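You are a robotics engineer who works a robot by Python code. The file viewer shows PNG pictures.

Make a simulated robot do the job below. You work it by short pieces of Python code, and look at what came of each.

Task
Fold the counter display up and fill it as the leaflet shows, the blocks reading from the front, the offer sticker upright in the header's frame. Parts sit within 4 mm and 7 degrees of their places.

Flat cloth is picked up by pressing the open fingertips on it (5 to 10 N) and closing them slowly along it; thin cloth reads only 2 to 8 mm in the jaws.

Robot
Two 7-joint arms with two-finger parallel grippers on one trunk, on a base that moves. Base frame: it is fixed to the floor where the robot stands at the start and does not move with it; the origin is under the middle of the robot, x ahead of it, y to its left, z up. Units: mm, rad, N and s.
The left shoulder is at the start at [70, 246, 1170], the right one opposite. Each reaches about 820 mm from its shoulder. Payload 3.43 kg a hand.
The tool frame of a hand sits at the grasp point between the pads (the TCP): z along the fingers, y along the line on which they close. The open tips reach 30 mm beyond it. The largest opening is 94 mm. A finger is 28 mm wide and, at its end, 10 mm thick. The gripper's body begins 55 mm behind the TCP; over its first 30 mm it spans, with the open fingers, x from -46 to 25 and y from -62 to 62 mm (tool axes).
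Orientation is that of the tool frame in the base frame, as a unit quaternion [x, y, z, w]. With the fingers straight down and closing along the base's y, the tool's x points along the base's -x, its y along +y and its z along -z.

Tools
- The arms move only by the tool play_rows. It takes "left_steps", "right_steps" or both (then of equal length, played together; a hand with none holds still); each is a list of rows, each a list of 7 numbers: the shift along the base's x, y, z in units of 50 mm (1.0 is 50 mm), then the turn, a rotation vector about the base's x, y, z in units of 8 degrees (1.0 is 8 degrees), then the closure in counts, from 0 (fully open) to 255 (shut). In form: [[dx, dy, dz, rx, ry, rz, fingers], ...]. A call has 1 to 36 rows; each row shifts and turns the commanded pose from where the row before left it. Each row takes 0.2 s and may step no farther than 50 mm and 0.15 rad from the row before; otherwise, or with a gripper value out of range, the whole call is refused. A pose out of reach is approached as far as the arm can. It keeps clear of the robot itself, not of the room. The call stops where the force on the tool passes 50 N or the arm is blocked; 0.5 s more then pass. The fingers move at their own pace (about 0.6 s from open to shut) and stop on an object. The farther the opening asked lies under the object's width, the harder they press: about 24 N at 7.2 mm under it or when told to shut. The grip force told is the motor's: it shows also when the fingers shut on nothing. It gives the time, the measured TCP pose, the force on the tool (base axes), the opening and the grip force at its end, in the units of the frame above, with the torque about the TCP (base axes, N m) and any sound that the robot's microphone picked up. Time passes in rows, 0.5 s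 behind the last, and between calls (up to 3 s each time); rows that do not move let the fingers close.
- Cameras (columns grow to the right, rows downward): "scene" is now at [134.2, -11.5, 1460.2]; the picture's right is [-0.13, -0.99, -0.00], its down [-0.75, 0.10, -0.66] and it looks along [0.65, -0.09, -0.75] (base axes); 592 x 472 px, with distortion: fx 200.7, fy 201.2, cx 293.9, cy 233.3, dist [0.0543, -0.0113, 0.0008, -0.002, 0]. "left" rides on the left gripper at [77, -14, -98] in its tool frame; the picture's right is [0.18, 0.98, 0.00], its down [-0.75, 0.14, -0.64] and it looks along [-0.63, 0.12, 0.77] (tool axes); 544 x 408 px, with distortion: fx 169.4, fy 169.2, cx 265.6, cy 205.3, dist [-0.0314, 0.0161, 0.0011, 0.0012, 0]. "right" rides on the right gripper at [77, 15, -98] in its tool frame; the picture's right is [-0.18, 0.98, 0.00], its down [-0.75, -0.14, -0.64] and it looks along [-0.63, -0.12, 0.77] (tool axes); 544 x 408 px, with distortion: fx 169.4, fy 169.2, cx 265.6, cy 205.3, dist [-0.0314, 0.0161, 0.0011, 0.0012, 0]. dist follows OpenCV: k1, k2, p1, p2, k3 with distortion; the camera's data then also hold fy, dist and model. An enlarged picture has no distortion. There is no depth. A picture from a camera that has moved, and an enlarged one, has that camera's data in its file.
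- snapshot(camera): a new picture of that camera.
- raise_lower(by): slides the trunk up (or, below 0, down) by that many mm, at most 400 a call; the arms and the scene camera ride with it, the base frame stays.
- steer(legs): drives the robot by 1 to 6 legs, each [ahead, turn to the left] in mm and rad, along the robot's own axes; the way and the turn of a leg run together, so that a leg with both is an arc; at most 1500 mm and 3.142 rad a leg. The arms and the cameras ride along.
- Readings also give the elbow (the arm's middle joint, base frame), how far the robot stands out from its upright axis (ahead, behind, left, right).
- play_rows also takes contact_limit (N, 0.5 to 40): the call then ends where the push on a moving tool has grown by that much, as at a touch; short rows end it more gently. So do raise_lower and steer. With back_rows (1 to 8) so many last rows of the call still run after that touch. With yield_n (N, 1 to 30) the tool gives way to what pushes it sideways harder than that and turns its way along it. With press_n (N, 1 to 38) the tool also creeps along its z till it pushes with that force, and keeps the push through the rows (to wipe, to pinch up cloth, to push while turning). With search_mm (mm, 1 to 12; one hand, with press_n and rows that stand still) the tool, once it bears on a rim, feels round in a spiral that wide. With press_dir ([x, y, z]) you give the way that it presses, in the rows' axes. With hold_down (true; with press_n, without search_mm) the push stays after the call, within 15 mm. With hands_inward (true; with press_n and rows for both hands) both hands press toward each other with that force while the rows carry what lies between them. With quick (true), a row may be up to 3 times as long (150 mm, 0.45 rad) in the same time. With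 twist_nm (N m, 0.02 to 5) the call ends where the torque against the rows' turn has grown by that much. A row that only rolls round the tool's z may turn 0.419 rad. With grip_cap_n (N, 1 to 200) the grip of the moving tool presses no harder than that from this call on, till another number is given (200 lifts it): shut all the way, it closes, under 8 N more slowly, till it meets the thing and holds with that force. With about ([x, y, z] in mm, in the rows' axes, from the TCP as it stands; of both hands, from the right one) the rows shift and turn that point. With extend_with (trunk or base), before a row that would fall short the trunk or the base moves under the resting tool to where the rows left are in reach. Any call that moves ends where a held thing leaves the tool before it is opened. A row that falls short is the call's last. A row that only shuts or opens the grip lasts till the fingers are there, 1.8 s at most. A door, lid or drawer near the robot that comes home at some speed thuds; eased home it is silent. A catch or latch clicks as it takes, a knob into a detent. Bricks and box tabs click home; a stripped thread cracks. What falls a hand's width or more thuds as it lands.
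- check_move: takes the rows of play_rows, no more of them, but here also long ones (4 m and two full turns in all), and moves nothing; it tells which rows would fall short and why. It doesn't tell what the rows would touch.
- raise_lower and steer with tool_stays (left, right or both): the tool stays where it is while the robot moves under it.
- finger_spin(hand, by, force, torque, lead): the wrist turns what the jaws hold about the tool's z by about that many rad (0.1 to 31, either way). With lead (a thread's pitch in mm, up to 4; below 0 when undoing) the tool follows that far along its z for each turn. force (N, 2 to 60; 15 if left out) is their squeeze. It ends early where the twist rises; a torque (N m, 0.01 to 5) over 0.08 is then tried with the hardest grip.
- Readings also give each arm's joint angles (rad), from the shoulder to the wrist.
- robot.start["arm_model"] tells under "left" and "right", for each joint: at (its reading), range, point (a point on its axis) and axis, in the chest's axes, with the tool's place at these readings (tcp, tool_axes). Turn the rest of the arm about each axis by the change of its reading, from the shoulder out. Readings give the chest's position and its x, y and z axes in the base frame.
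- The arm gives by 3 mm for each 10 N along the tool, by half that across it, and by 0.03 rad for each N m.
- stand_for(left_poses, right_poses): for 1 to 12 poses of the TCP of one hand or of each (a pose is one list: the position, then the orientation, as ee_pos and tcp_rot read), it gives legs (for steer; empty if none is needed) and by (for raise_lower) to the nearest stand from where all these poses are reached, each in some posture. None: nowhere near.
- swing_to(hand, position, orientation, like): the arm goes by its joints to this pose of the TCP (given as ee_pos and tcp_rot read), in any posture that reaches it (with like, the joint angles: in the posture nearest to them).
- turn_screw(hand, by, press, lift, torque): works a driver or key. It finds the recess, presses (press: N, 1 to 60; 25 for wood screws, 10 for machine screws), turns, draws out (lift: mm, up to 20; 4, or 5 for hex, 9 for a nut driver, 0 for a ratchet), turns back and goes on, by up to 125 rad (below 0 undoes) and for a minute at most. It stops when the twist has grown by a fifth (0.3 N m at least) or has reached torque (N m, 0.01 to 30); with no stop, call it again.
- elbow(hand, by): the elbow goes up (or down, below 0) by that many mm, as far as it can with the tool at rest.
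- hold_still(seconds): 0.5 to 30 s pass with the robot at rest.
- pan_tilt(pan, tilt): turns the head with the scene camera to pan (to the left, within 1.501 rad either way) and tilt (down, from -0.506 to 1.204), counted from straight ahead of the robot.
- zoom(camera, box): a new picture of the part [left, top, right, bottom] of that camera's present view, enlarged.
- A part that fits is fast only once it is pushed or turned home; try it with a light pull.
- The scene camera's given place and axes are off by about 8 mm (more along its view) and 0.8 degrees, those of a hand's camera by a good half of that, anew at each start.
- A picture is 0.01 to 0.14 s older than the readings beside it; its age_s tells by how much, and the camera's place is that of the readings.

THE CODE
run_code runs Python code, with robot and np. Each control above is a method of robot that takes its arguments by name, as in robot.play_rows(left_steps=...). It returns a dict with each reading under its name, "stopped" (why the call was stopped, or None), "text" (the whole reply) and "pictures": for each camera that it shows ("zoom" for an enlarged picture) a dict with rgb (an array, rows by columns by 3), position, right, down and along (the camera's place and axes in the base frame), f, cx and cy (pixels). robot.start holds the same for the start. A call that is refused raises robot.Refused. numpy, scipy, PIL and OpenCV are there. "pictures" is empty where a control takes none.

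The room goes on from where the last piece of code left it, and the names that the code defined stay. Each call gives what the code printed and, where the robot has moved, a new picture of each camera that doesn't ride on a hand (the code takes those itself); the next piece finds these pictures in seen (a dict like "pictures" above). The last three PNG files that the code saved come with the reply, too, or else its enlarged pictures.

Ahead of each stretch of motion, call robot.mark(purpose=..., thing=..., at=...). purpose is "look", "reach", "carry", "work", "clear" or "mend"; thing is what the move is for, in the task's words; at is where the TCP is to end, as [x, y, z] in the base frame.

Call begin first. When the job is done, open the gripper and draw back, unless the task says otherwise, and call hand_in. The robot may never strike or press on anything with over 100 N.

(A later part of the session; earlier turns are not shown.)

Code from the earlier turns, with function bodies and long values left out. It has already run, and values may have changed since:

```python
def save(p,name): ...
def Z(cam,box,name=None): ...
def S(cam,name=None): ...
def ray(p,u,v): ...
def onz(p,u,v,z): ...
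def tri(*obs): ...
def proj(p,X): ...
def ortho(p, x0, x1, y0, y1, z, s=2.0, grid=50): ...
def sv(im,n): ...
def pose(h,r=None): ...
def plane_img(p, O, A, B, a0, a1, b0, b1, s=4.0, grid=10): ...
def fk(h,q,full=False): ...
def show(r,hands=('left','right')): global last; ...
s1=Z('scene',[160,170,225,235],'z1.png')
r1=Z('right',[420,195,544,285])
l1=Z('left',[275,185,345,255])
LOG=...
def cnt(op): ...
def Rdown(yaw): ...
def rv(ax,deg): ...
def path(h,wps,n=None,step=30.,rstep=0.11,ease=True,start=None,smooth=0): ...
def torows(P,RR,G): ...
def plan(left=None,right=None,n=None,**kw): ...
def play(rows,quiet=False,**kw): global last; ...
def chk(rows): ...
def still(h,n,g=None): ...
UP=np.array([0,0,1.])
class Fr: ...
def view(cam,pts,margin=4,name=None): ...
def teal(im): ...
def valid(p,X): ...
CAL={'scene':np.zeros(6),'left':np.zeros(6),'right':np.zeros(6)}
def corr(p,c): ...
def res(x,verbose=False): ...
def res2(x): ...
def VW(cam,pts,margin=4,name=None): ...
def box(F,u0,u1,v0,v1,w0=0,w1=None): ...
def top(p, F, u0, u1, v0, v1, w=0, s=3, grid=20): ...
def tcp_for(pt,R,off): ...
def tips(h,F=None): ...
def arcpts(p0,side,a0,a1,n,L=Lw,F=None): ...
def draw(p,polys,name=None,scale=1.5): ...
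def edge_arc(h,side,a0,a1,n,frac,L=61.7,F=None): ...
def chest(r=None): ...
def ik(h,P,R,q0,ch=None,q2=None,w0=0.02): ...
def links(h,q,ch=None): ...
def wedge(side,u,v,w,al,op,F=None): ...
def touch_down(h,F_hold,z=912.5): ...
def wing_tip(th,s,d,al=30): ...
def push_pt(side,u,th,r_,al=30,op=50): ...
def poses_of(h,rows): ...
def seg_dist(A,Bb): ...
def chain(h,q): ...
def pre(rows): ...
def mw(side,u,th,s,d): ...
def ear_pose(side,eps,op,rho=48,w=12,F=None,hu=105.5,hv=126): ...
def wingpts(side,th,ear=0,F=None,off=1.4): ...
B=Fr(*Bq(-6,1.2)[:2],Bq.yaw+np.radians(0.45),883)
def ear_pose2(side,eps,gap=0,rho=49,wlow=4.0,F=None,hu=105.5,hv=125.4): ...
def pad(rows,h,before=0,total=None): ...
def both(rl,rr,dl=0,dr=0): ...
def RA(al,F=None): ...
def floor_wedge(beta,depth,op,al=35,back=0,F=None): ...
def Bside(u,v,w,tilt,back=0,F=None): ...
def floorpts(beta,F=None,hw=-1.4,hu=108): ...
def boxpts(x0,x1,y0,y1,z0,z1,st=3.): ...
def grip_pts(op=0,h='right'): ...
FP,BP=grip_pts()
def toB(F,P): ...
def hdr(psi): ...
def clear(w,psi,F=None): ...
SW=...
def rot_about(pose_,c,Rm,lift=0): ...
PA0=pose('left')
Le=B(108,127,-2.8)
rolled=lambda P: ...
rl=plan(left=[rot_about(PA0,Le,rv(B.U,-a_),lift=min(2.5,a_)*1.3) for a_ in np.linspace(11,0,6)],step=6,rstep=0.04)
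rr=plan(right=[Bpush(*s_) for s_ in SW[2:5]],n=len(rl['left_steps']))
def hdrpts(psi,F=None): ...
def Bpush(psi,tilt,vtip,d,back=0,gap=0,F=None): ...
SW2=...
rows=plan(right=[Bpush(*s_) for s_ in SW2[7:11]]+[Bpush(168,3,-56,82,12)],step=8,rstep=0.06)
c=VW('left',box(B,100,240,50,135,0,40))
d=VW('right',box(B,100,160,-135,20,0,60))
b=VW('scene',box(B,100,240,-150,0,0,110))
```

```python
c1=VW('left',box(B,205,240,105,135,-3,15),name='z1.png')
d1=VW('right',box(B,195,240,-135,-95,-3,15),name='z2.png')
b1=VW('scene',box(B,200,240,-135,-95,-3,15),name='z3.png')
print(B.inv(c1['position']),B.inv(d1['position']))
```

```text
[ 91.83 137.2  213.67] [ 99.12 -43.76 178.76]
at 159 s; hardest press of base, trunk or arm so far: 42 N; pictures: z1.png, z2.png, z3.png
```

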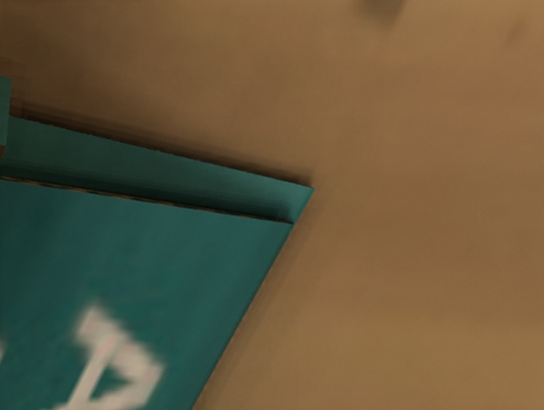

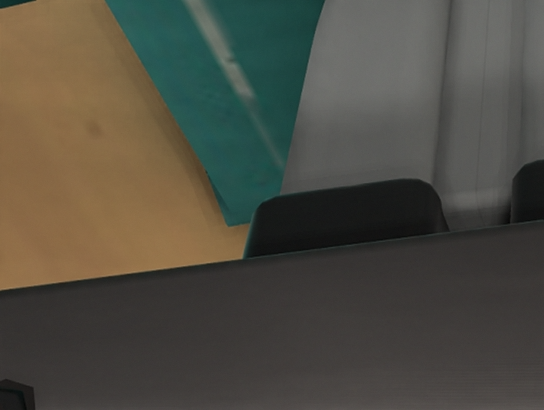

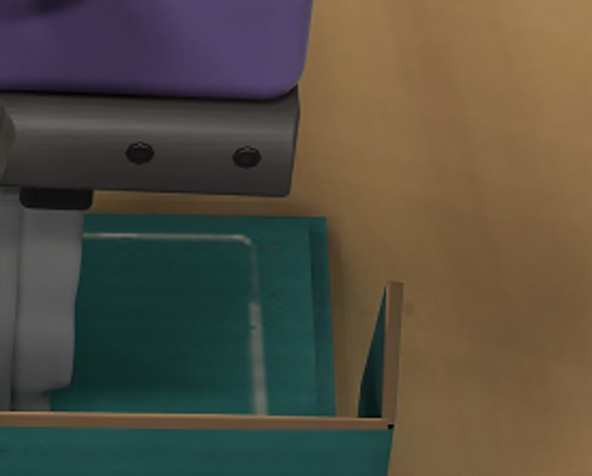

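```python
X,e=tri((b1,309,224),(d1,227,226)); print('hdr TR',B.inv(X),e)
print('back TR scene',B.inv(onz(b1,326,216,883)),' hdr TR on z0',B.inv(onz(b1,309,224,883)))
print('back TL left',B.inv(onz(c1,313,188,883)))
for h_ in(0,3,6): print(h_,'hdr TL',B.inv(onz(c1,292,223,883+h_)),'TR',B.inv(onz(b1,309,224,883+h_)),B.inv(onz(d1,227,226,883+h_)))
# header's left edge in the plane v = const, seen from the left camera
c2=VW('left',box(B,150,240,110,130,-3,25))
for vv in(121,123):
    sv(plane_img(c2,B(0,vv,0),B.U,UP,150,245,-20,40,s=10,grid=5),'o%d.png'%(1 if vv==121 else 2))
b2=VW('scene',box(B,100,115,-135,135,-3,110)); sv(plane_img(b2,B(106,0,0),-B.V,UP,-140,140,-15,120,s=3.5,grid=10),'o3.png')
```

```text
hdr TR [ 219.89 -121.81    6.64] [1.1, 1.1]
back TR scene [ 225.5  -126.02    0.  ]  hdr TR on z0 [ 223.4  -122.32    0.  ]
back TL left [232.9  128.46   0.  ]
0 hdr TL [232.64 124.09   0.  ] TR [ 223.4  -122.32    0.  ] [ 225.93 -125.18    0.  ]
3 hdr TL [230.66 124.27   3.  ] TR [ 221.21 -122.04    3.  ] [ 223.8  -123.82    3.  ]
6 hdr TL [228.69 124.46   6.  ] TR [ 219.01 -121.76    6.  ] [ 221.67 -122.45    6.  ]
at 159 s; hardest press of base, trunk or arm so far: 42 N; pictures: o1.png, o2.png, o3.png
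```

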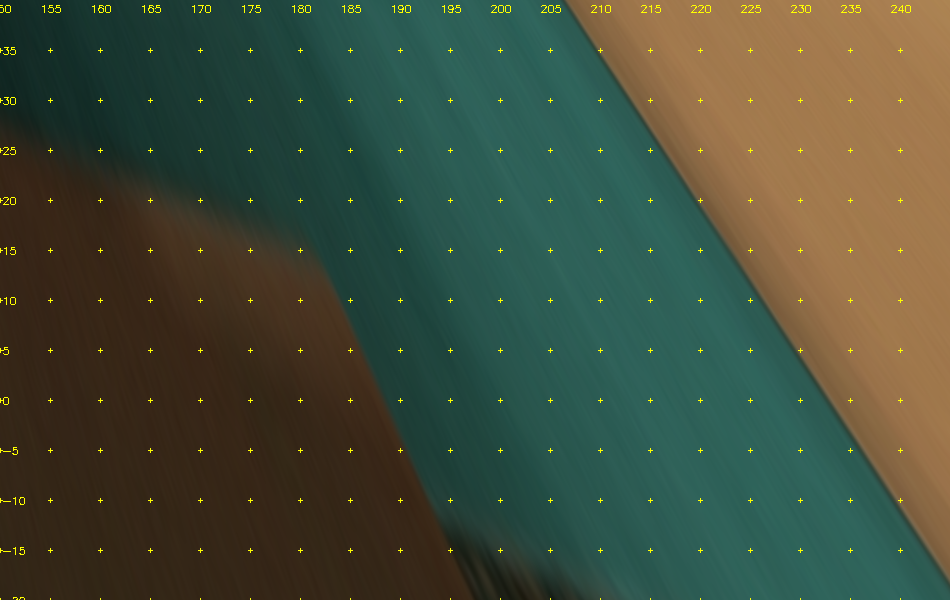

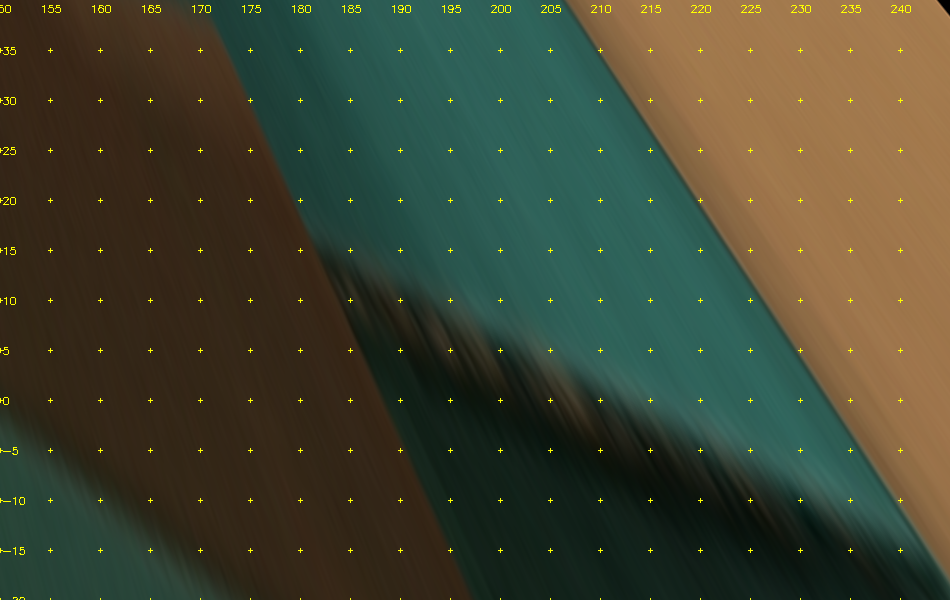

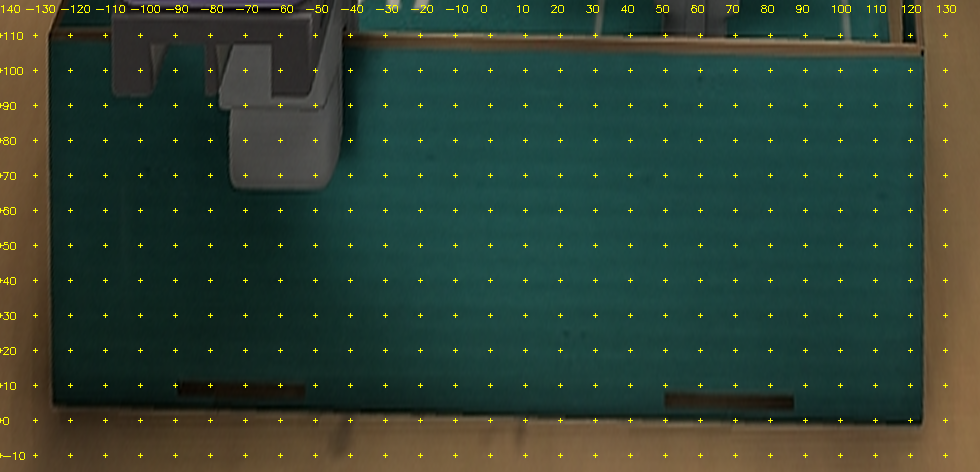

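```python
w0=Bside(143,-55,35.2,1,0); print(clear(w0,166), clear(Bside(143,-55,5,1,0),180))
rows=plan(right=[w0],n=4); pre(rows)
robot.mark(purpose="work",thing="press the header's tabs into the slots",at=Bside(143,-55,6,1,0)[0].tolist())
r=play(rows,quiet=True)
p,R=pose('right')
r=play(plan(right=[(p-[0,0,36],None)],step=2,ease=False),contact_limit=23); tips('right')
b1=VW('scene',box(B,100,240,-135,135,-3,110),name='z3.png')
c1=VW('left',box(B,100,240,50,135,0,40),name='z1.png')
```

```text
{'table': np.float64(38.016749732408584), 'hdr': np.float64(83.77028017299145), 'floor': np.float64(14.934431561455103), 'wall': np.float64(20.98912390146062), 'press': np.float64(179.2745647725798), 'pin': np.float64(207.68485574624788)} {'table': np.float64(7.816749732408539), 'hdr': np.float64(82.30971932780542), 'floor': np.float64(8.599999999999952), 'wall': np.float64(14.343035293002075), 'press': np.float64(165.4120386398718), 'pin': np.float64(202.6641859306679)}
right qend [ 2.23  0.22  0.77  1.79 -0.63 -1.07  1.51] q2min 0.22 err 0.0 elbow [ 482. -508. 1323.]
min arm-arm axis distance 120 rows 4
CHECK: every row is in reach
t 162.4 stopped: stopped in row 8 (right hand): the force on the tool changed by as much as was asked; the commanded pose now lies on the row's line, as far along as the tool got
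left [ 571.1 -139.1  995.5] F [-0.3  0.3  1.8] T [-0.06, -0.29, -0.15] open 2.2 g 24.0 q [2.15, 0.46, 1.03, 1.91, -0.78, -1.38, -0.11]
right [ 605.2 -252.2  947.2] F [1.9 0.1 2.7] T [-0.03, -0.01, -0.03] open 0.2 g 17.1 q [2.23, 0.21, 0.76, 1.78, -0.63, -1.07, 1.5]
  >> right joints allow a turn about the tool's z of: [2.094, -5.061]
  >> hardest press of base, trunk or arm so far: 42 N
  >> stops so far: 2, the hardest at 81 N
  >> stopped in row 8 (right hand): the force on the tool changed by as much as was asked; the commanded pose now lies on the row's line, as far along as the tool got
 finger 1 [[129.9, -55.1, 34.2], [157.9, -55.1, 34.2], [129.9, -45.1, 34.4], [157.9, -45.1, 34.3]]
 finger -1 [[129.9, -55.3, 34.2], [157.9, -55.3, 34.2], [129.9, -65.3, 34.1], [157.9, -65.3, 34.0]]
at 162 s; hardest press of base, trunk or arm so far: 42 N; pictures: scene, z3.png, z1.png
```

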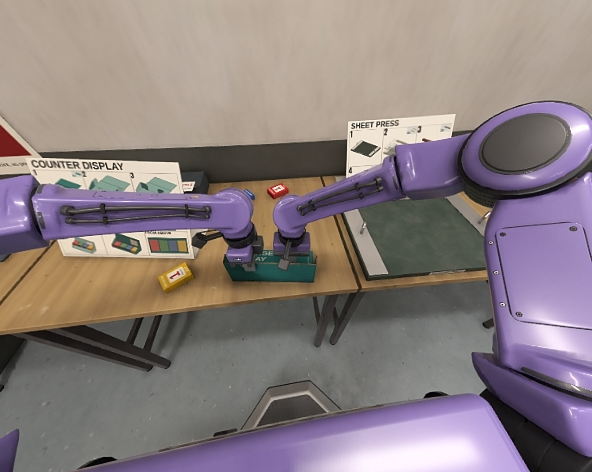

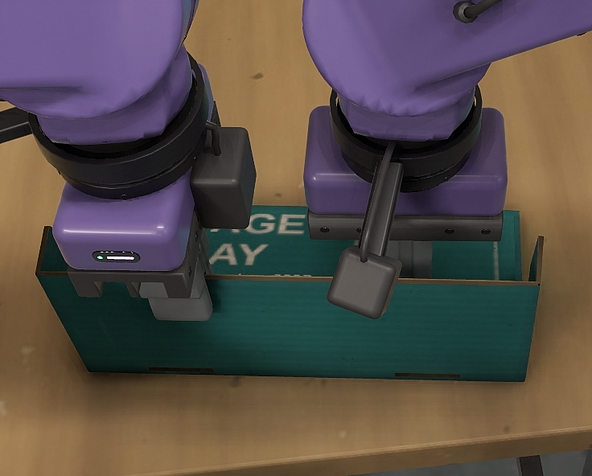

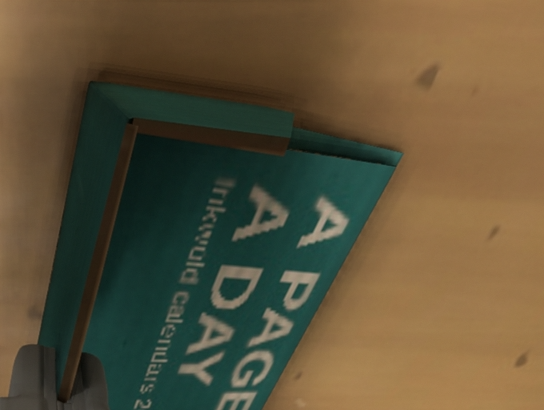

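```python
r=play(still('right',7),press_n=20,hold_down=True); tips('right')
b1=VW('scene',box(B,100,240,-135,135,-3,110),name='z3.png')
c1=VW('left',box(B,205,240,105,135,-3,15),name='z1.png')
b1=VW('scene',box(B,200,240,-135,-95,-3,15),name='z2.png')
```

```text
t 163.9 stopped: None
left [ 569.4 -139.1  993.8] F [-1.6  2.2  1.5] T [0.0, -0.52, -0.2] open 2.3 g 24.2 q [2.15, 0.46, 1.03, 1.92, -0.79, -1.38, -0.1]
right [ 604.1 -252.3  943.9] F [ 3.1 -3.  18.3] T [-0.08, 0.18, 0.05] open 0.2 g 17.0 q [2.22, 0.21, 0.76, 1.78, -0.63, -1.06, 1.5]
  >> right joints allow a turn about the tool's z of: [2.094, -5.061]
  >> hardest press of base, trunk or arm so far: 42 N
  >> stops so far: 2, the hardest at 81 N
 finger 1 [[128.8, -55.2, 30.9], [156.8, -55.1, 30.9], [128.8, -45.2, 31.1], [156.8, -45.1, 31.1]]
 finger -1 [[128.8, -55.4, 30.9], [156.8, -55.3, 30.9], [128.9, -65.4, 30.7], [156.9, -65.3, 30.7]]
at 164 s; hardest press of base, trunk or arm so far: 42 N; pictures: scene, z3.png, z1.png, z2.png
```

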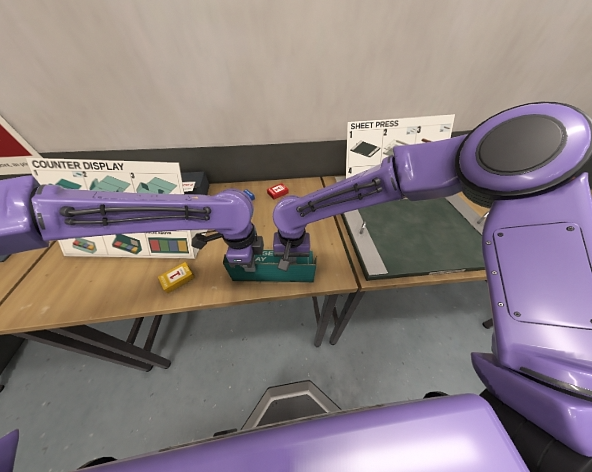

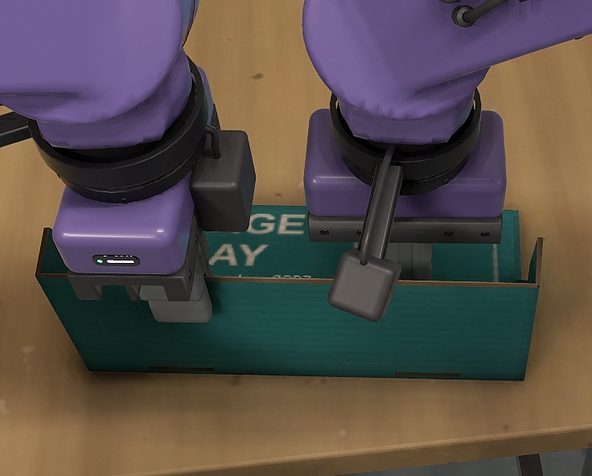

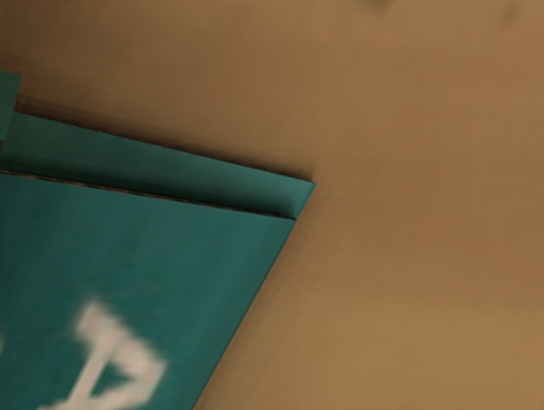

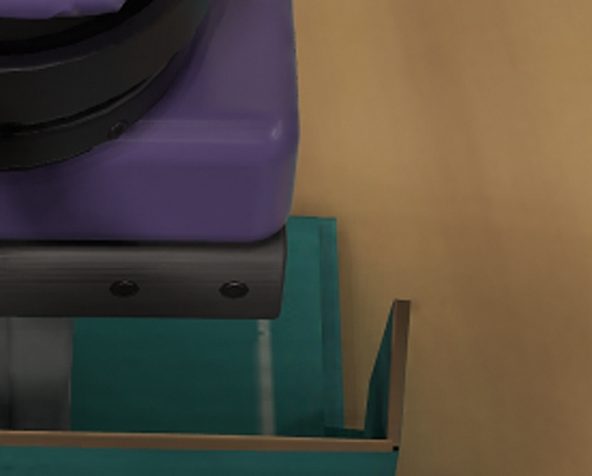

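```python
p,R=pose('left')
r=play(plan(left=[(p+1.8*B.U,None)],n=2),quiet=True); print(r['left_wrist_force'],r['left_wrist_torque'],r['right_wrist_force'])
rows=plan(right=[(pose('right')[0]+2.0*B.U,None)],n=7,ease=False)
r=play(rows,press_n=30,hold_down=True); tips('right')
c1=VW('left',box(B,205,240,105,135,-3,15),name='z1.png')
b1=VW('scene',box(B,200,240,-135,-95,-3,15),name='z2.png')
```

```text
[-6.9, 2.4, 0.7] [-0.04, -0.36, -0.12] [4.0, -3.3, 19.1]
t 166.2 stopped: None
left [ 568.2 -139.6  994.6] F [-5.2  3.1 -0.6] T [-0.03, -0.4, -0.16] open 2.3 g 23.9 q [2.14, 0.46, 1.02, 1.91, -0.78, -1.38, -0.11]
right [ 604.4 -252.8  942.6] F [-1.4 -3.7 28.1] T [-0.15, 0.38, 0.07] open 0.2 g 17.3 q [2.22, 0.2, 0.75, 1.77, -0.62, -1.06, 1.49]
  >> right joints allow a turn about the tool's z of: [2.094, -5.061]
  >> hardest press of base, trunk or arm so far: 42 N
  >> stops so far: 2, the hardest at 81 N
 finger 1 [[129.0, -55.7, 29.7], [157.0, -55.6, 29.5], [129.0, -45.7, 29.8], [157.0, -45.6, 29.7]]
 finger -1 [[129.0, -55.9, 29.7], [157.0, -55.8, 29.5], [129.0, -65.9, 29.5], [157.0, -65.8, 29.4]]
at 166 s; hardest press of base, trunk or arm so far: 42 N; pictures: scene, z1.png, z2.png
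```

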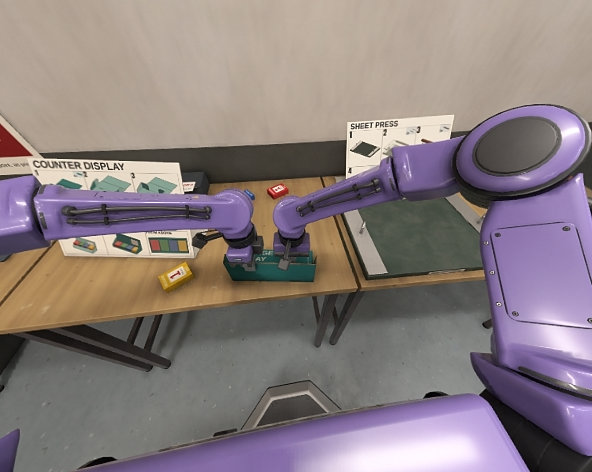

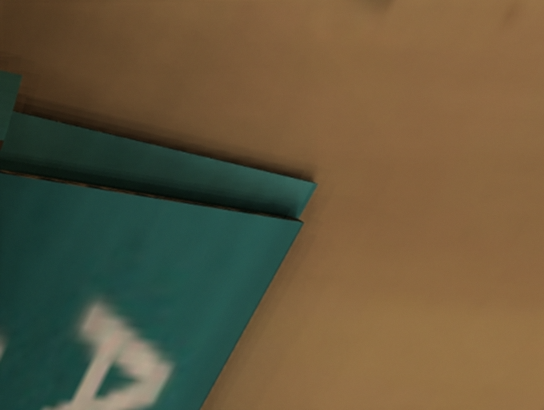

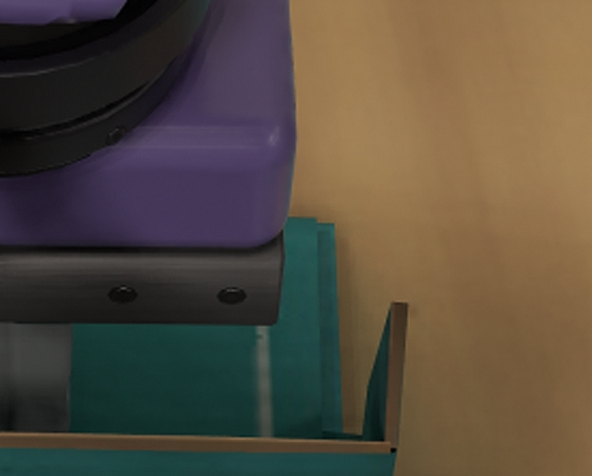

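```python
rows=plan(right=[(pose('right')[0]+2.0*B.U,None)],n=12,ease=False)
r=play(rows,press_n=35,hold_down=True); tips('right')
c1=VW('left',box(B,205,240,105,135,-3,15),name='z1.png')
b1=VW('scene',box(B,200,240,-135,-95,-3,15),name='z2.png')
b2=VW('scene',box(B,100,240,-135,135,-3,110),name='z3.png')
```

```text
t 169.1 stopped: None
left [ 570.  -138.8  994.4] F [-2.5  2.4  0.4] T [-0.27, -0.27, -0.18] open 2.1 g 23.9 q [2.14, 0.46, 1.03, 1.9, -0.78, -1.38, -0.11]
right [ 606.9 -253.1  928.7] F [-1.1 -4.1 26.1] T [-0.11, 0.41, 0.08] open 0.2 g 17.1 q [2.18, 0.19, 0.74, 1.75, -0.65, -1.03, 1.48]
  >> right joints allow a turn about the tool's z of: [2.094, -5.061]
  >> hardest press of base, trunk or arm so far: 42 N
  >> stops so far: 2, the hardest at 81 N
 finger 1 [[131.5, -56.0, 15.8], [159.5, -56.0, 15.6], [131.5, -46.0, 15.9], [159.5, -46.0, 15.8]]
 finger -1 [[131.5, -56.2, 15.8], [159.5, -56.2, 15.6], [131.5, -66.2, 15.6], [159.5, -66.2, 15.5]]
at 169 s; hardest press of base, trunk or arm so far: 42 N; pictures: scene, z1.png, z2.png, z3.png
```

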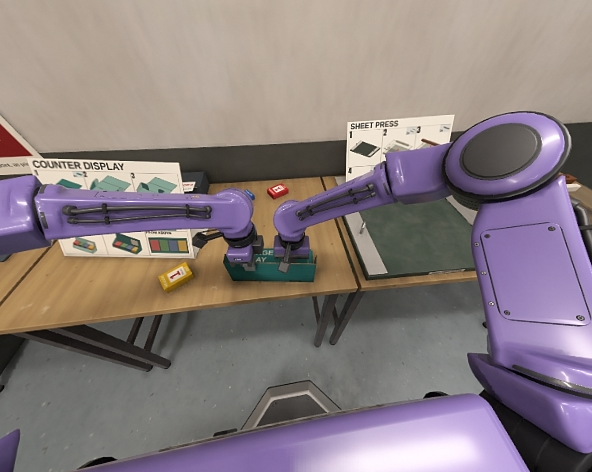

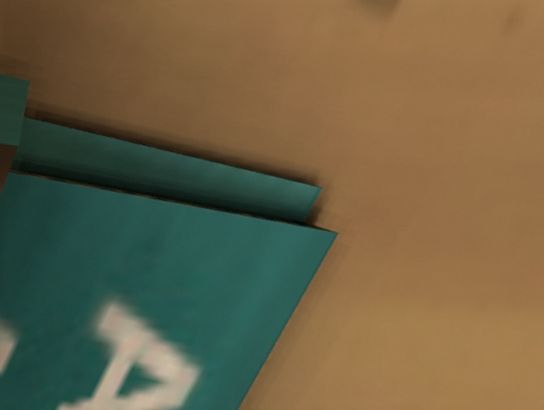

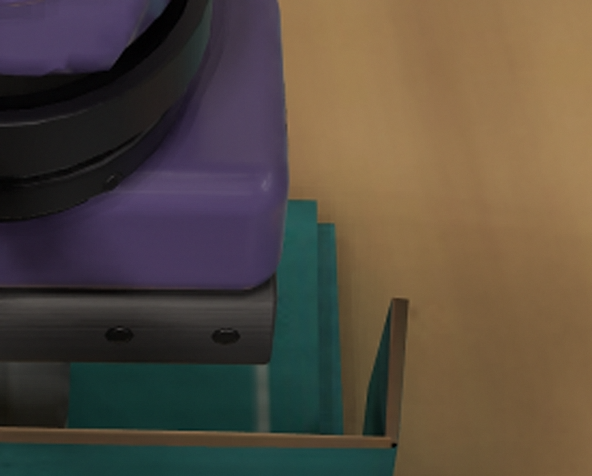

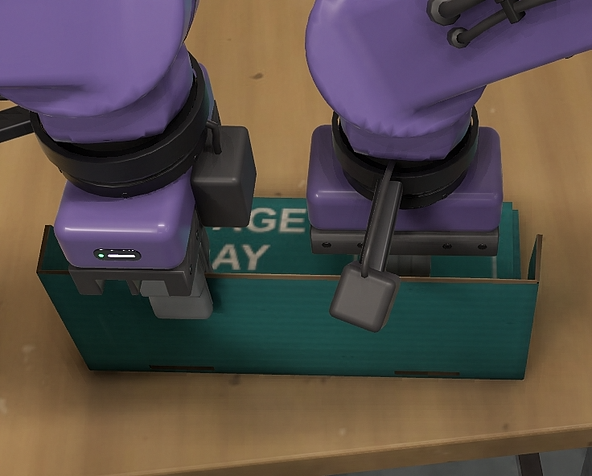

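```python
r=play(still('right',9),press_n=33,hold_down=True); tips('right'); print(r['text'][-400:])
c1=VW('left',box(B,205,240,105,135,-3,15),name='z1.png')
b2=VW('scene',box(B,100,240,-135,135,-3,110),name='z3.png')
b3=VW('scene',box(B,100,112,-100,100,-3,15),name='z2.png')
```

```text
t 171.1 stopped: None
left [ 571.8 -139.5  994.3] F [ 4.2  1.6 -0.1] T [0.06, 0.02, -0.16] open 1.9 g 23.7 q [2.14, 0.45, 1.03, 1.89, -0.77, -1.39, -0.12]
right [ 607.3 -251.   920. ] F [-2.8 -4.4 32.2] T [-0.14, 0.35, 0.01] open 0.2 g 17.3 q [2.17, 0.18, 0.73, 1.75, -0.66, -1.01, 1.48]
  >> right joints allow a turn about the tool's z of: [2.094, -5.061]
  >> hardest press of base, trunk or arm so far: 42 N
  >> stops so far: 2, the hardest at 81 N
 finger 1 [[131.9, -53.8, 7.1], [159.9, -53.8, 6.9], [131.9, -43.8, 7.2], [159.9, -43.8, 7.1]]
 finger -1 [[131.9, -54.0, 7.1], [159.9, -54.0, 6.9], [131.9, -64.0, 6.9], [159.9, -64.0, 6.8]]
z of: [2.094, -5.061]
trunk travel left (down, up): [-744.0, 96.0]
robot x, y, heading: [138.2, -260.5, 0.129]
stands out: [522.0, 272.0, 422.0, 346.0]
chest position: [136.5, -261.9, 1164.3]
chest axes: [[0.9918, 0.1279, 0.0025], [-0.1279, 0.9918, 0.0002], [-0.0025, -0.0005, 1.0]]
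head pan, tilt: [-0.134, 0.855]
hardest press of base, trunk or arm so far: 42 N
stops so far: 2, the hardest at 81 N
at 171 s; hardest press of base, trunk or arm so far: 42 N; pictures: scene, z1.png, z3.png, z2.png
```

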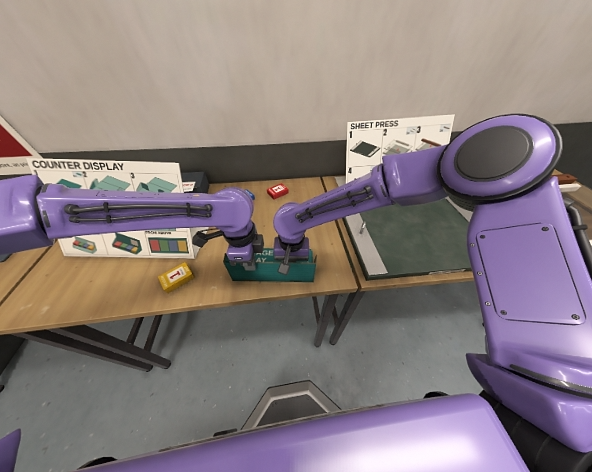

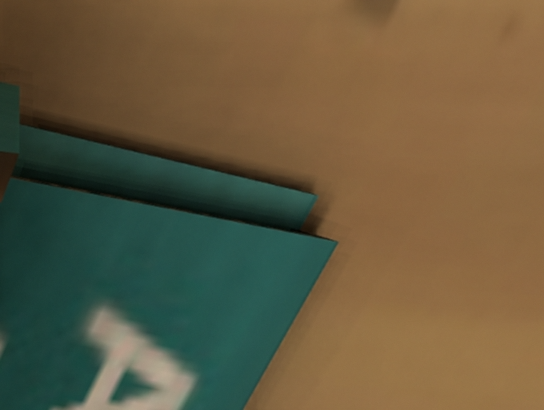

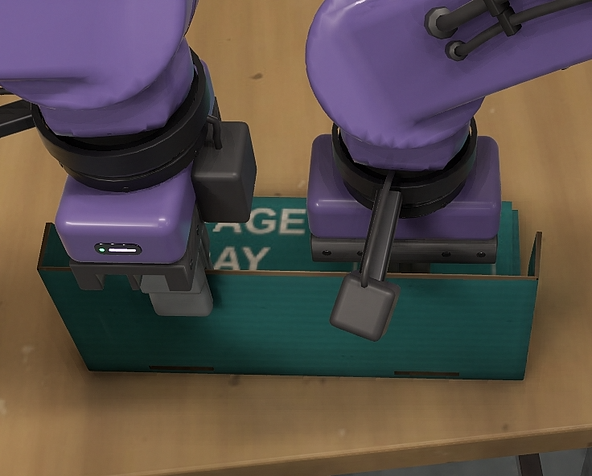

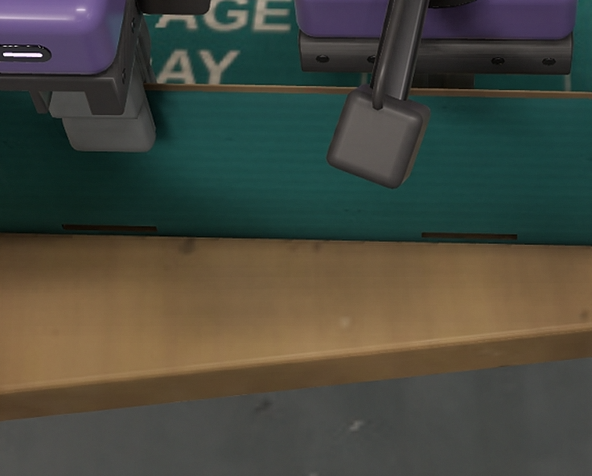

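```python
print(r['text'][:1500])
p,R=pose('left')
r=play(plan(left=[(p+2.0*B.U,None)],n=3)); tips('right'); tips('left')
```

```text
time_s: 171.1
left_ee_pos: [571.8, -139.5, 994.3]
left_tcp_rot: [0.719, 0.695, 0.009, 0.009]
left_wrist_force: [4.2, 1.6, -0.1]
left_mean force: [0.78, 1.09, -0.49]
left_wrist_torque: [0.06, 0.02, -0.16]
left_opening: 1.9
left_gripper_force: 23.7
left_joint angles: [2.138, 0.454, 1.028, 1.89, -0.768, -1.393, -0.117]
left_elbow: [400.8, 125.5, 1294.7]
right_ee_pos: [607.3, -251.0, 920.0]
right_tcp_rot: [0.009, 1.0, 0.008, -0.002]
right_wrist_force: [-2.8, -4.4, 32.2]
right_mean force: [-1.28, -3.65, 27.73]
right_still pressing with: 33
right_wrist_torque: [-0.14, 0.35, 0.01]
right_opening: 0.2
right_gripper_force: 17.3
right_joint angles: [2.173, 0.178, 0.728, 1.751, -0.66, -1.012, 1.48]
right_elbow: [495.4, -494.8, 1311.8]
right joints allow a turn about the tool's z of: [2.094, -5.061]
trunk travel left (down, up): [-744.0, 96.0]
robot x, y, heading: [138.2, -260.5, 0.129]
stands out: [522.0, 272.0, 422.0, 346.0]
chest position: [136.5, -261.9, 1164.3]
chest axes: [[0.9918, 0.1279, 0.0025], [-0.1279, 0.9918, 0.0002], [-0.0025, -0.0005, 1.0]]
head pan, tilt: [-0.134, 0.855]
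hardest press of base, trunk or arm so far: 42 N
stops so far: 2, the hardest at 81 N
t 171.8 stopped: None
left [ 572.  -139.5  994.4] F [3.  1.  0.3] T [0.03, 0.07, -0.17] open 1.9 g 24.0 q [2.14, 0.45, 1.03, 1.89, -0.77, -1.39, -0.12]
right [ 607.3 -251.   919.8] F [-0.9 -5.8 32.1] T [-0.15, 0.28, 0.01] open 0.2 g 17.4 q [2.17, 0.18, 0.73, 1.75, -0.66, -1.01, 1.48]
  >> left joints allow a turn about the tool's z of: [2.443, -2.618]
  >> hardest press of base, trunk or arm so far: 42 N
  >> stops so far: 2, the hardest at 81 N
 finger 1 [[131.9, -53.8, 6.8], [159.9, -53.8, 6.8], [131.9, -43.8, 7.0], [159.9, -43.8, 6.9]]
 finger -1 [[131.9, -54.0, 6.8], [159.9, -54.0, 6.8], [131.9, -64.0, 6.7], [159.9, -64.0, 6.6]]
 finger 1 [[110.5, 70.4, 81.4], [110.1, 42.4, 81.4], [120.5, 70.3, 81.7], [120.1, 42.3, 81.7]]
 finger -1 [[108.6, 70.5, 81.4], [108.2, 42.5, 81.4], [98.6, 70.6, 81.2], [98.2, 42.6, 81.2]]
at 172 s; hardest press of base, trunk or arm so far: 42 N; pictures: scene
```

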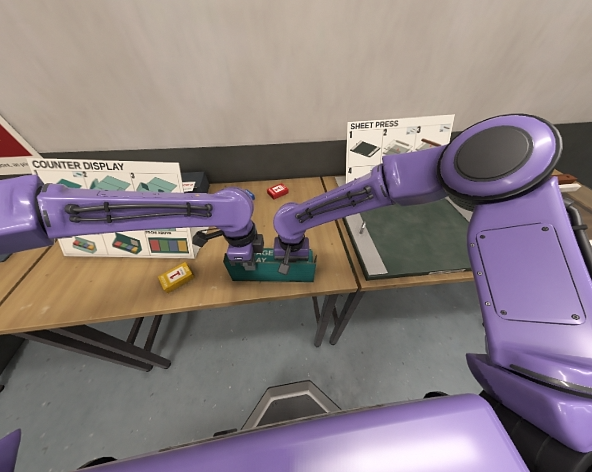

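```python
p,R=pose('left')
rows=plan(left=[(p+2.5*B.U,None)],n=3); rows['left_steps']+=still('left',3)['left_steps']
r=play(rows); tips('right'); tips('left'); print([l for l in r['text'].split('\n') if 'mean' in l or 'sound' in l or 'click' in l or 'press' in l])
b3=VW('scene',box(B,104,112,-95,-45,-3,12),name='z2.png')
b3=VW('scene',box(B,104,112,45,95,-3,12),name='z3.png')
```

```text
t 173.1 stopped: None
left [ 574.2 -138.6  994.3] F [-0.6  1.9 -1.6] T [0.12, 0.37, -0.07] open 1.9 g 23.8 q [2.13, 0.45, 1.03, 1.87, -0.75, -1.4, -0.13]
right [ 605.9 -251.3  918.5] F [-3.9 -5.3 30.6] T [-0.17, 0.13, 0.05] open 0.2 g 17.7 q [2.17, 0.17, 0.72, 1.76, -0.67, -1.0, 1.48]
  >> left joints allow a turn about the tool's z of: [2.443, -2.618]
  >> hardest press of base, trunk or arm so far: 42 N
  >> stops so far: 2, the hardest at 81 N
 finger 1 [[130.7, -54.2, 5.5], [158.7, -54.2, 5.6], [130.7, -44.2, 5.6], [158.7, -44.2, 5.7]]
 finger -1 [[130.7, -54.4, 5.4], [158.7, -54.4, 5.6], [130.7, -64.4, 5.3], [158.7, -64.4, 5.4]]
 finger 1 [[112.4, 71.5, 81.4], [112.0, 43.5, 81.3], [122.4, 71.3, 81.5], [122.0, 43.3, 81.4]]
 finger -1 [[110.5, 71.5, 81.3], [110.1, 43.5, 81.2], [100.5, 71.6, 81.2], [100.1, 43.6, 81.1]]
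['left_mean force: [-0.09, 2.21, -0.56]', 'right_mean force: [-2.82, -4.74, 29.92]', 'right_still pressing with: 33', 'hardest press of base, trunk or arm so far: 42 N']
at 173 s; hardest press of base, trunk or arm so far: 42 N; pictures: scene, z2.png, z3.png
```

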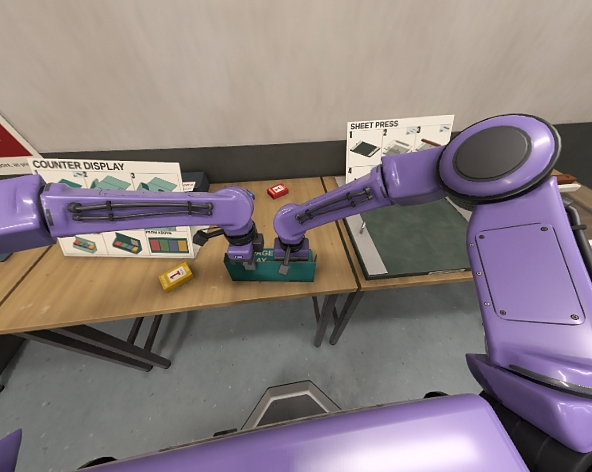

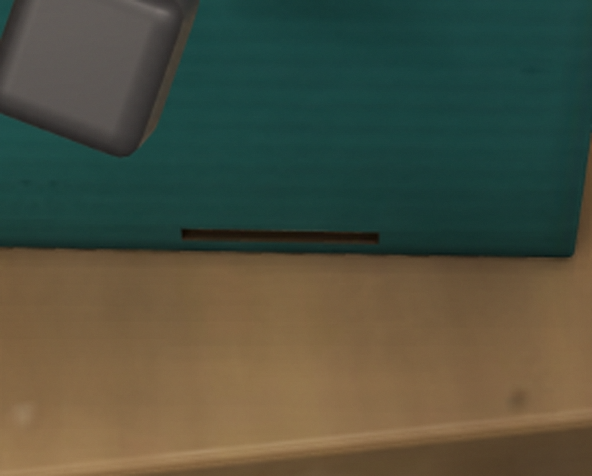

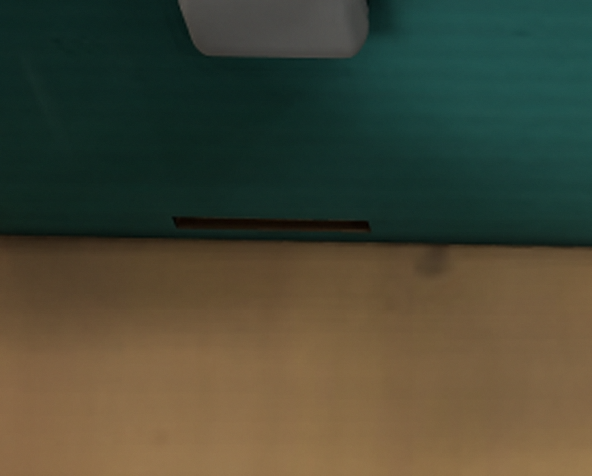

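```python
print(r['text']); print(r.keys())
c1=VW('left',box(B,205,240,105,135,-3,15),name='z1.png')
b1=VW('scene',box(B,200,240,-135,-95,-3,15),name='z2.png')
save(S('right'),'r.png')
```

```text
time_s: 173.1
left_ee_pos: [574.2, -138.6, 994.3]
left_tcp_rot: [0.718, 0.696, 0.006, 0.004]
left_wrist_force: [-0.6, 1.9, -1.6]
left_mean force: [-0.09, 2.21, -0.56]
left_wrist_torque: [0.12, 0.37, -0.07]
left_opening: 1.9
left_gripper_force: 23.8
left_joint angles: [2.131, 0.447, 1.028, 1.873, -0.752, -1.401, -0.127]
left_elbow: [403.0, 126.4, 1298.3]
right_ee_pos: [605.9, -251.3, 918.5]
right_tcp_rot: [0.009, 1.0, 0.007, 0.002]
right_wrist_force: [-3.9, -5.3, 30.6]
right_mean force: [-2.82, -4.74, 29.92]
right_still pressing with: 33
right_wrist_torque: [-0.17, 0.13, 0.05]
right_opening: 0.2
right_gripper_force: 17.7
right_joint angles: [2.175, 0.173, 0.723, 1.756, -0.67, -0.998, 1.485]
right_elbow: [491.1, -494.6, 1309.6]
left joints allow a turn about the tool's z of: [2.443, -2.618]
trunk travel left (down, up): [-744.0, 96.0]
robot x, y, heading: [138.1, -260.5, 0.129]
stands out: [520.0, 272.0, 420.0, 344.0]
chest position: [134.8, -262.8, 1164.7]
chest axes: [[0.9918, 0.1281, 0.0033], [-0.1281, 0.9918, 0.0], [-0.0033, -0.0004, 1.0]]
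head pan, tilt: [-0.134, 0.855]
hardest press of base, trunk or arm so far: 42 N
stops so far: 2, the hardest at 81 N
dict_keys(['stopped', 'text', 'time_s', 'left_ee_pos', 'left_tcp_rot', 'left_wrist_force', 'left_mean force', 'left_wrist_torque', 'left_opening', 'left_gripper_force', 'left_joint angles', 'left_elbow', 'right_ee_pos', 'right_tcp_rot', 'right_wrist_force', 'right_mean force', 'right_still pressing with', 'right_wrist_torque', 'right_opening', 'right_gripper_force', 'right_joint angles', 'right_elbow', "left joints allow a turn about the tool's z of", 'trunk travel left (down, up)', 'robot x, y, heading', 'stands out', 'chest position', 'chest axes', 'head pan, tilt', 'hardest press of base, trunk or arm so far', 'stops so far', 'pictures'])
at 173 s; hardest press of base, trunk or arm so far: 42 N; pictures: z1.png, z2.png, r.png
```

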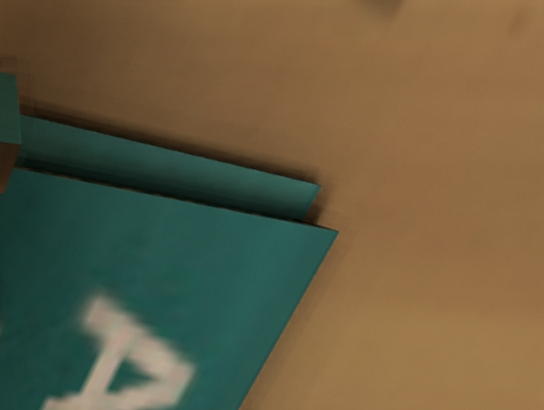

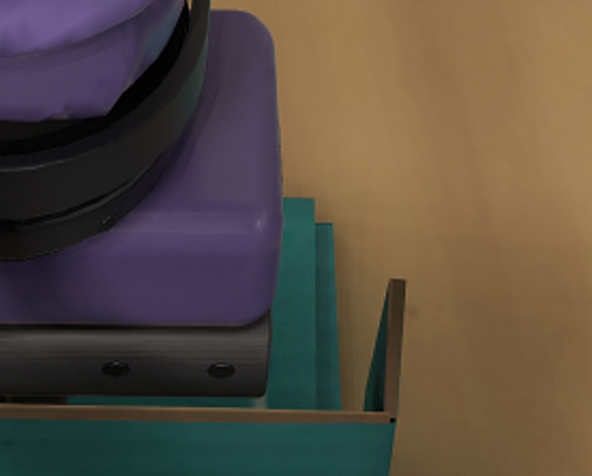

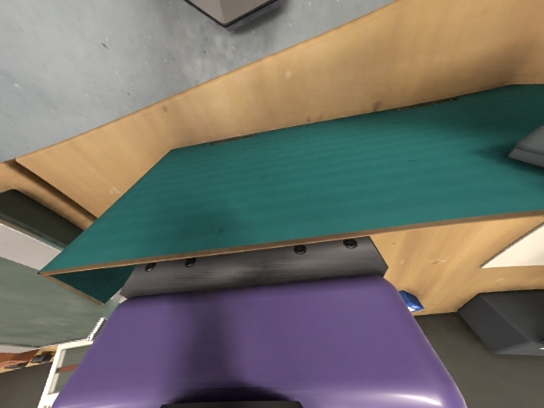

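```python
p,R=pose('right')
rows=plan(right=[(p+[0,0,13]-1.0*B.U,None)],n=9,ease=False)
r=play(rows); tips('right'); print([l for l in r['text'].split('\n') if 'mean' in l or 'sound' in l or 'click' in l or 'press' in l])
c1=VW('left',box(B,205,240,105,135,-3,15),name='z1.png')
b1=VW('scene',box(B,200,240,-135,-95,-3,15),name='z2.png')
b3=VW('scene',box(B,104,112,-95,-45,-3,12),name='z3.png')
```

```text
t 175.2 stopped: None
left [ 575.  -140.2  994.3] F [-2.9  3.1  2.4] T [-0.18, 0.34, -0.19] open 2.0 g 24.1 q [2.13, 0.45, 1.03, 1.87, -0.75, -1.4, -0.13]
right [ 606.2 -251.2  919. ] F [-0.9 -2.4  5.1] T [-0.08, -0.02, -0.06] open 0.2 g 17.6 q [2.19, 0.17, 0.72, 1.76, -0.66, -1.0, 1.48]
  >> right joints allow a turn about the tool's z of: [2.094, -5.061]
  >> heard: click, click
  >> hardest press of base, trunk or arm so far: 42 N
  >> stops so far: 2, the hardest at 81 N
 finger 1 [[130.9, -54.1, 6.0], [158.9, -54.1, 6.0], [130.9, -44.1, 6.1], [158.9, -44.1, 6.1]]
 finger -1 [[130.9, -54.3, 6.0], [158.9, -54.3, 6.0], [130.9, -64.3, 5.9], [158.9, -64.3, 5.9]]
['heard: click, click', 'hardest press of base, trunk or arm so far: 42 N']
at 175 s; hardest press of base, trunk or arm so far: 42 N; pictures: scene, z1.png, z2.png, z3.png
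```

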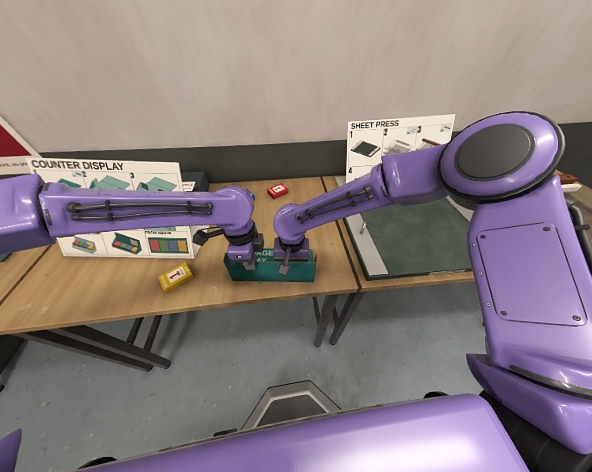

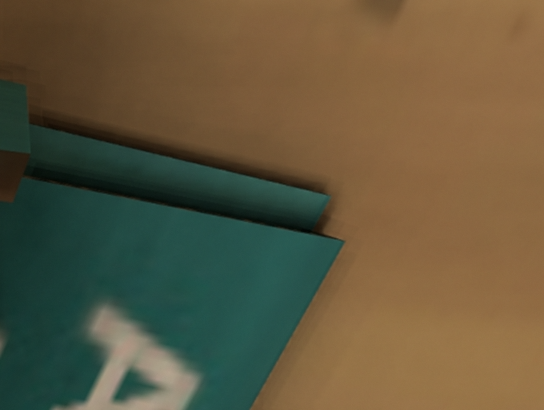

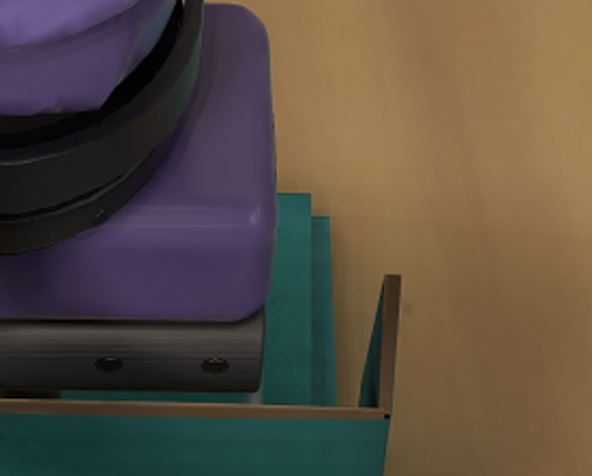

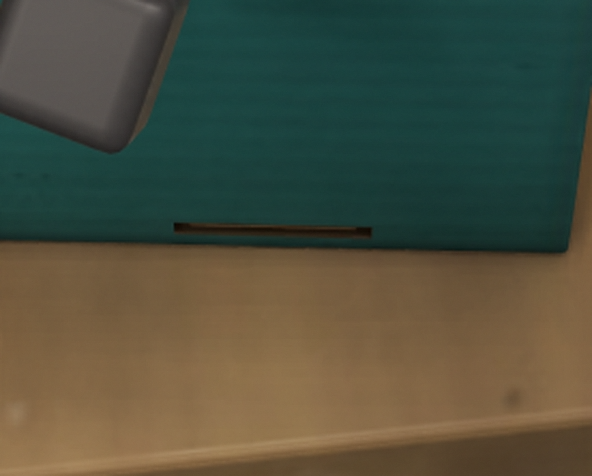

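```python
p,R=pose('right')
tgt=B(215,-120,150)
robot.mark(purpose="clear",thing="header",at=tgt.tolist())
rows=plan(right=[(p+[0,0,6],None),(p+[0,0,40]+10*B.U,None),(B(190,-80,115),None),(tgt,Rdown(B.yaw),cnt(20))],step=16,smooth=1); pre(rows)
r=play(rows)
d2=VW('right',box(B,105,240,-135,0,0,10),name='z1.png')
b2=VW('scene',box(B,100,240,-140,140,-3,110),name='z2.png')
c2=VW('left',box(B,100,240,50,140,0,108),name='z3.png')
```

```text
right qend [ 2.32  0.37  0.74  1.62 -0.44 -1.37  1.32] q2min 0.18 err 0.0 elbow [ 465. -553. 1338.]
min arm-arm axis distance 119 rows 12
CHECK: every row is in reach
t 178.5 stopped: None
left [ 576.3 -139.5  994.3] F [-0.8 -1.5  3. ] T [-0.03, 0.03, -0.02] open 2.0 g 23.8 q [2.14, 0.45, 1.03, 1.88, -0.76, -1.4, -0.12]
right [ 676.9 -318.6 1031.5] F [-0.1 -0.1  0. ] T [-0.02, 0.0, 0.01] open 19.8 g 0.0 q [2.32, 0.37, 0.74, 1.62, -0.44, -1.36, 1.31]
  >> right joints allow a turn about the tool's z of: [2.443, -5.236]
  >> hardest press of base, trunk or arm so far: 42 N
  >> stops so far: 2, the hardest at 81 N
at 179 s; hardest press of base, trunk or arm so far: 42 N; pictures: scene, z1.png, z2.png, z3.png
```

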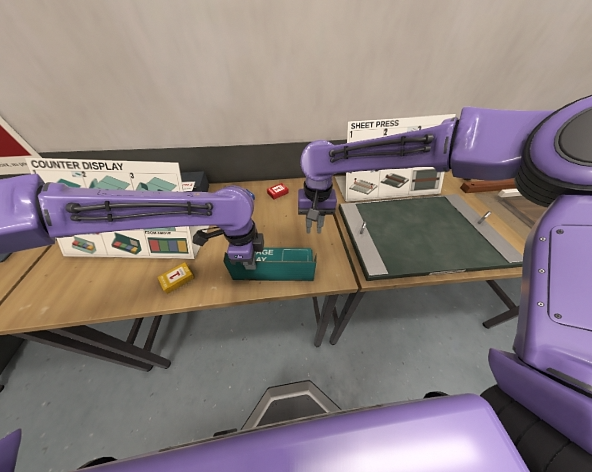

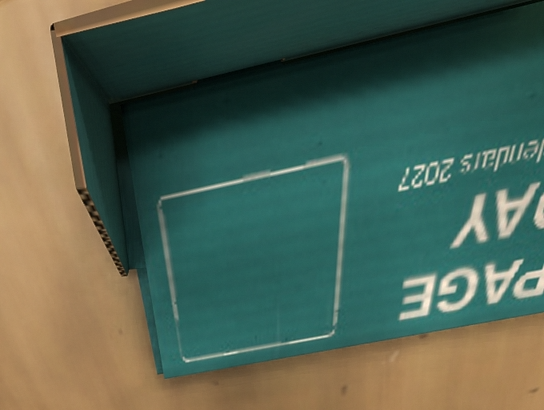

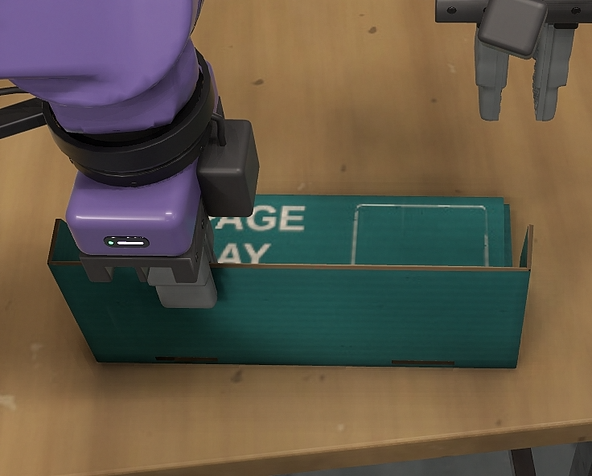

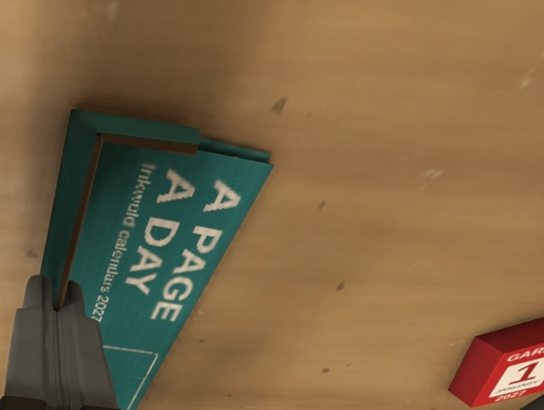

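```python
R1=corr(r1,CAL['right']);L1=corr(l1,CAL['left']);S1=corr(s1,CAL['scene']);R4=corr(LOG['r4'][1],CAL['right'])
fr=lambda X,Y:((1088-X)/2-0.5,(820-Y)/2-0.5); fl=lambda X,Y:(543-X,409-Y)
TRs,e=tri((R1,*fr(641,286)),(S1,280,208),(L1,*fl(321,184))); print('st TR',TRs,e)
BRs,e=tri((R1,*fr(511,414)),(S1,253,291),(L1,*fl(271,287))); print('st BR',BRs,e)
BLs,e=tri((R1,*fr(214,441)),(R4,358,108)); print('st BL',BLs,e)
zs=(TRs[2]+BRs[2])/2
C=[onz(R1,*fr(*c_),zs) for c_ in((370,309),(641,286),(511,414),(214,441))]; print(np.array(C),[np.linalg.norm(C[i]-C[i-1]).round(1) for i in range(4)])
print('disp FRt',tri((R1,*fr(665,345)),(S1,313,250),(L1,*fl(343,241))))
print('disp FRb',tri((R1,*fr(855,520)),(S1,358,347),(L1,*fl(363,334))))
print('disp RRt',tri((R1,*fr(840,158)),(S1,349,123),(L1,*fl(409,94))))
print('disp FLb',onz(R1,*fr(472,558),880.2),'RRb',onz(R1,*fr(997,333),880.2))
print('green bottom',onz(R1,*fr(270,623),880.2),onz(R1,*fr(82,637),880.2))
for z in(903,906): print('green top',z,[onz(R1,*fr(*c_),z) for c_ in((0,583),(190,574),(215,423))])
print('stand rear right',onz(R1,*fr(817,783),882))
sv(top(d2,B,100,240,-135,0,w=6.3,s=6,grid=10),'o1.png')
sb=VW('scene',np.array([[920,-260,880],[920,30,880],[1100,-260,910],[1100,30,910]]),name='z1.png')
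sy=VW('scene',np.array([[540,40,880],[540,180,880],[680,40,910],[680,180,910]]),name='z2.png')
```

```text
st TR [999.56 149.18 954.58] [0.7, 1.5, 1.3]
st BR [934.87 142.14 953.96] [0.6, 1.4, 1.0]
st BL [925.09 213.86 956.3 ] [0.5, 0.5]
[[993.09 227.47 954.27]
 [999.88 150.57 954.27]
 [935.43 142.58 954.27]
 [928.68 219.01 954.27]] [np.float64(65.0), np.float64(77.2), np.float64(64.9), np.float64(76.7)]
disp FRt (array([970.26, 124.32, 951.52]), [0.9, 2.4, 1.8])
disp FRb (array([970.62, 125.26, 880.07]), [0.6, 1.3, 0.9])
disp RRt (array([1075.21,  134.42,  954.49]), [0.5, 1.8, 1.7])
disp FLb [960.12 243.95 880.2 ] RRb [1078.2   137.44  880.2 ]
green bottom [932.83 286.05 880.2 ] [930.38 341.72 880.2 ]
green top 903 [array([931.7 , 340.89, 903.  ]), array([931.84, 284.77, 903.  ]), array([1009.56,  343.7 ,  903.  ])]
green top 906 [array([928.19, 334.03, 906.  ]), array([928.33, 278.43, 906.  ]), array([1005.33,  336.82,  906.  ])]
stand rear right [851.5   63.63 882.  ]
at 179 s; hardest press of base, trunk or arm so far: 42 N; pictures: o1.png, z1.png, z2.png
```

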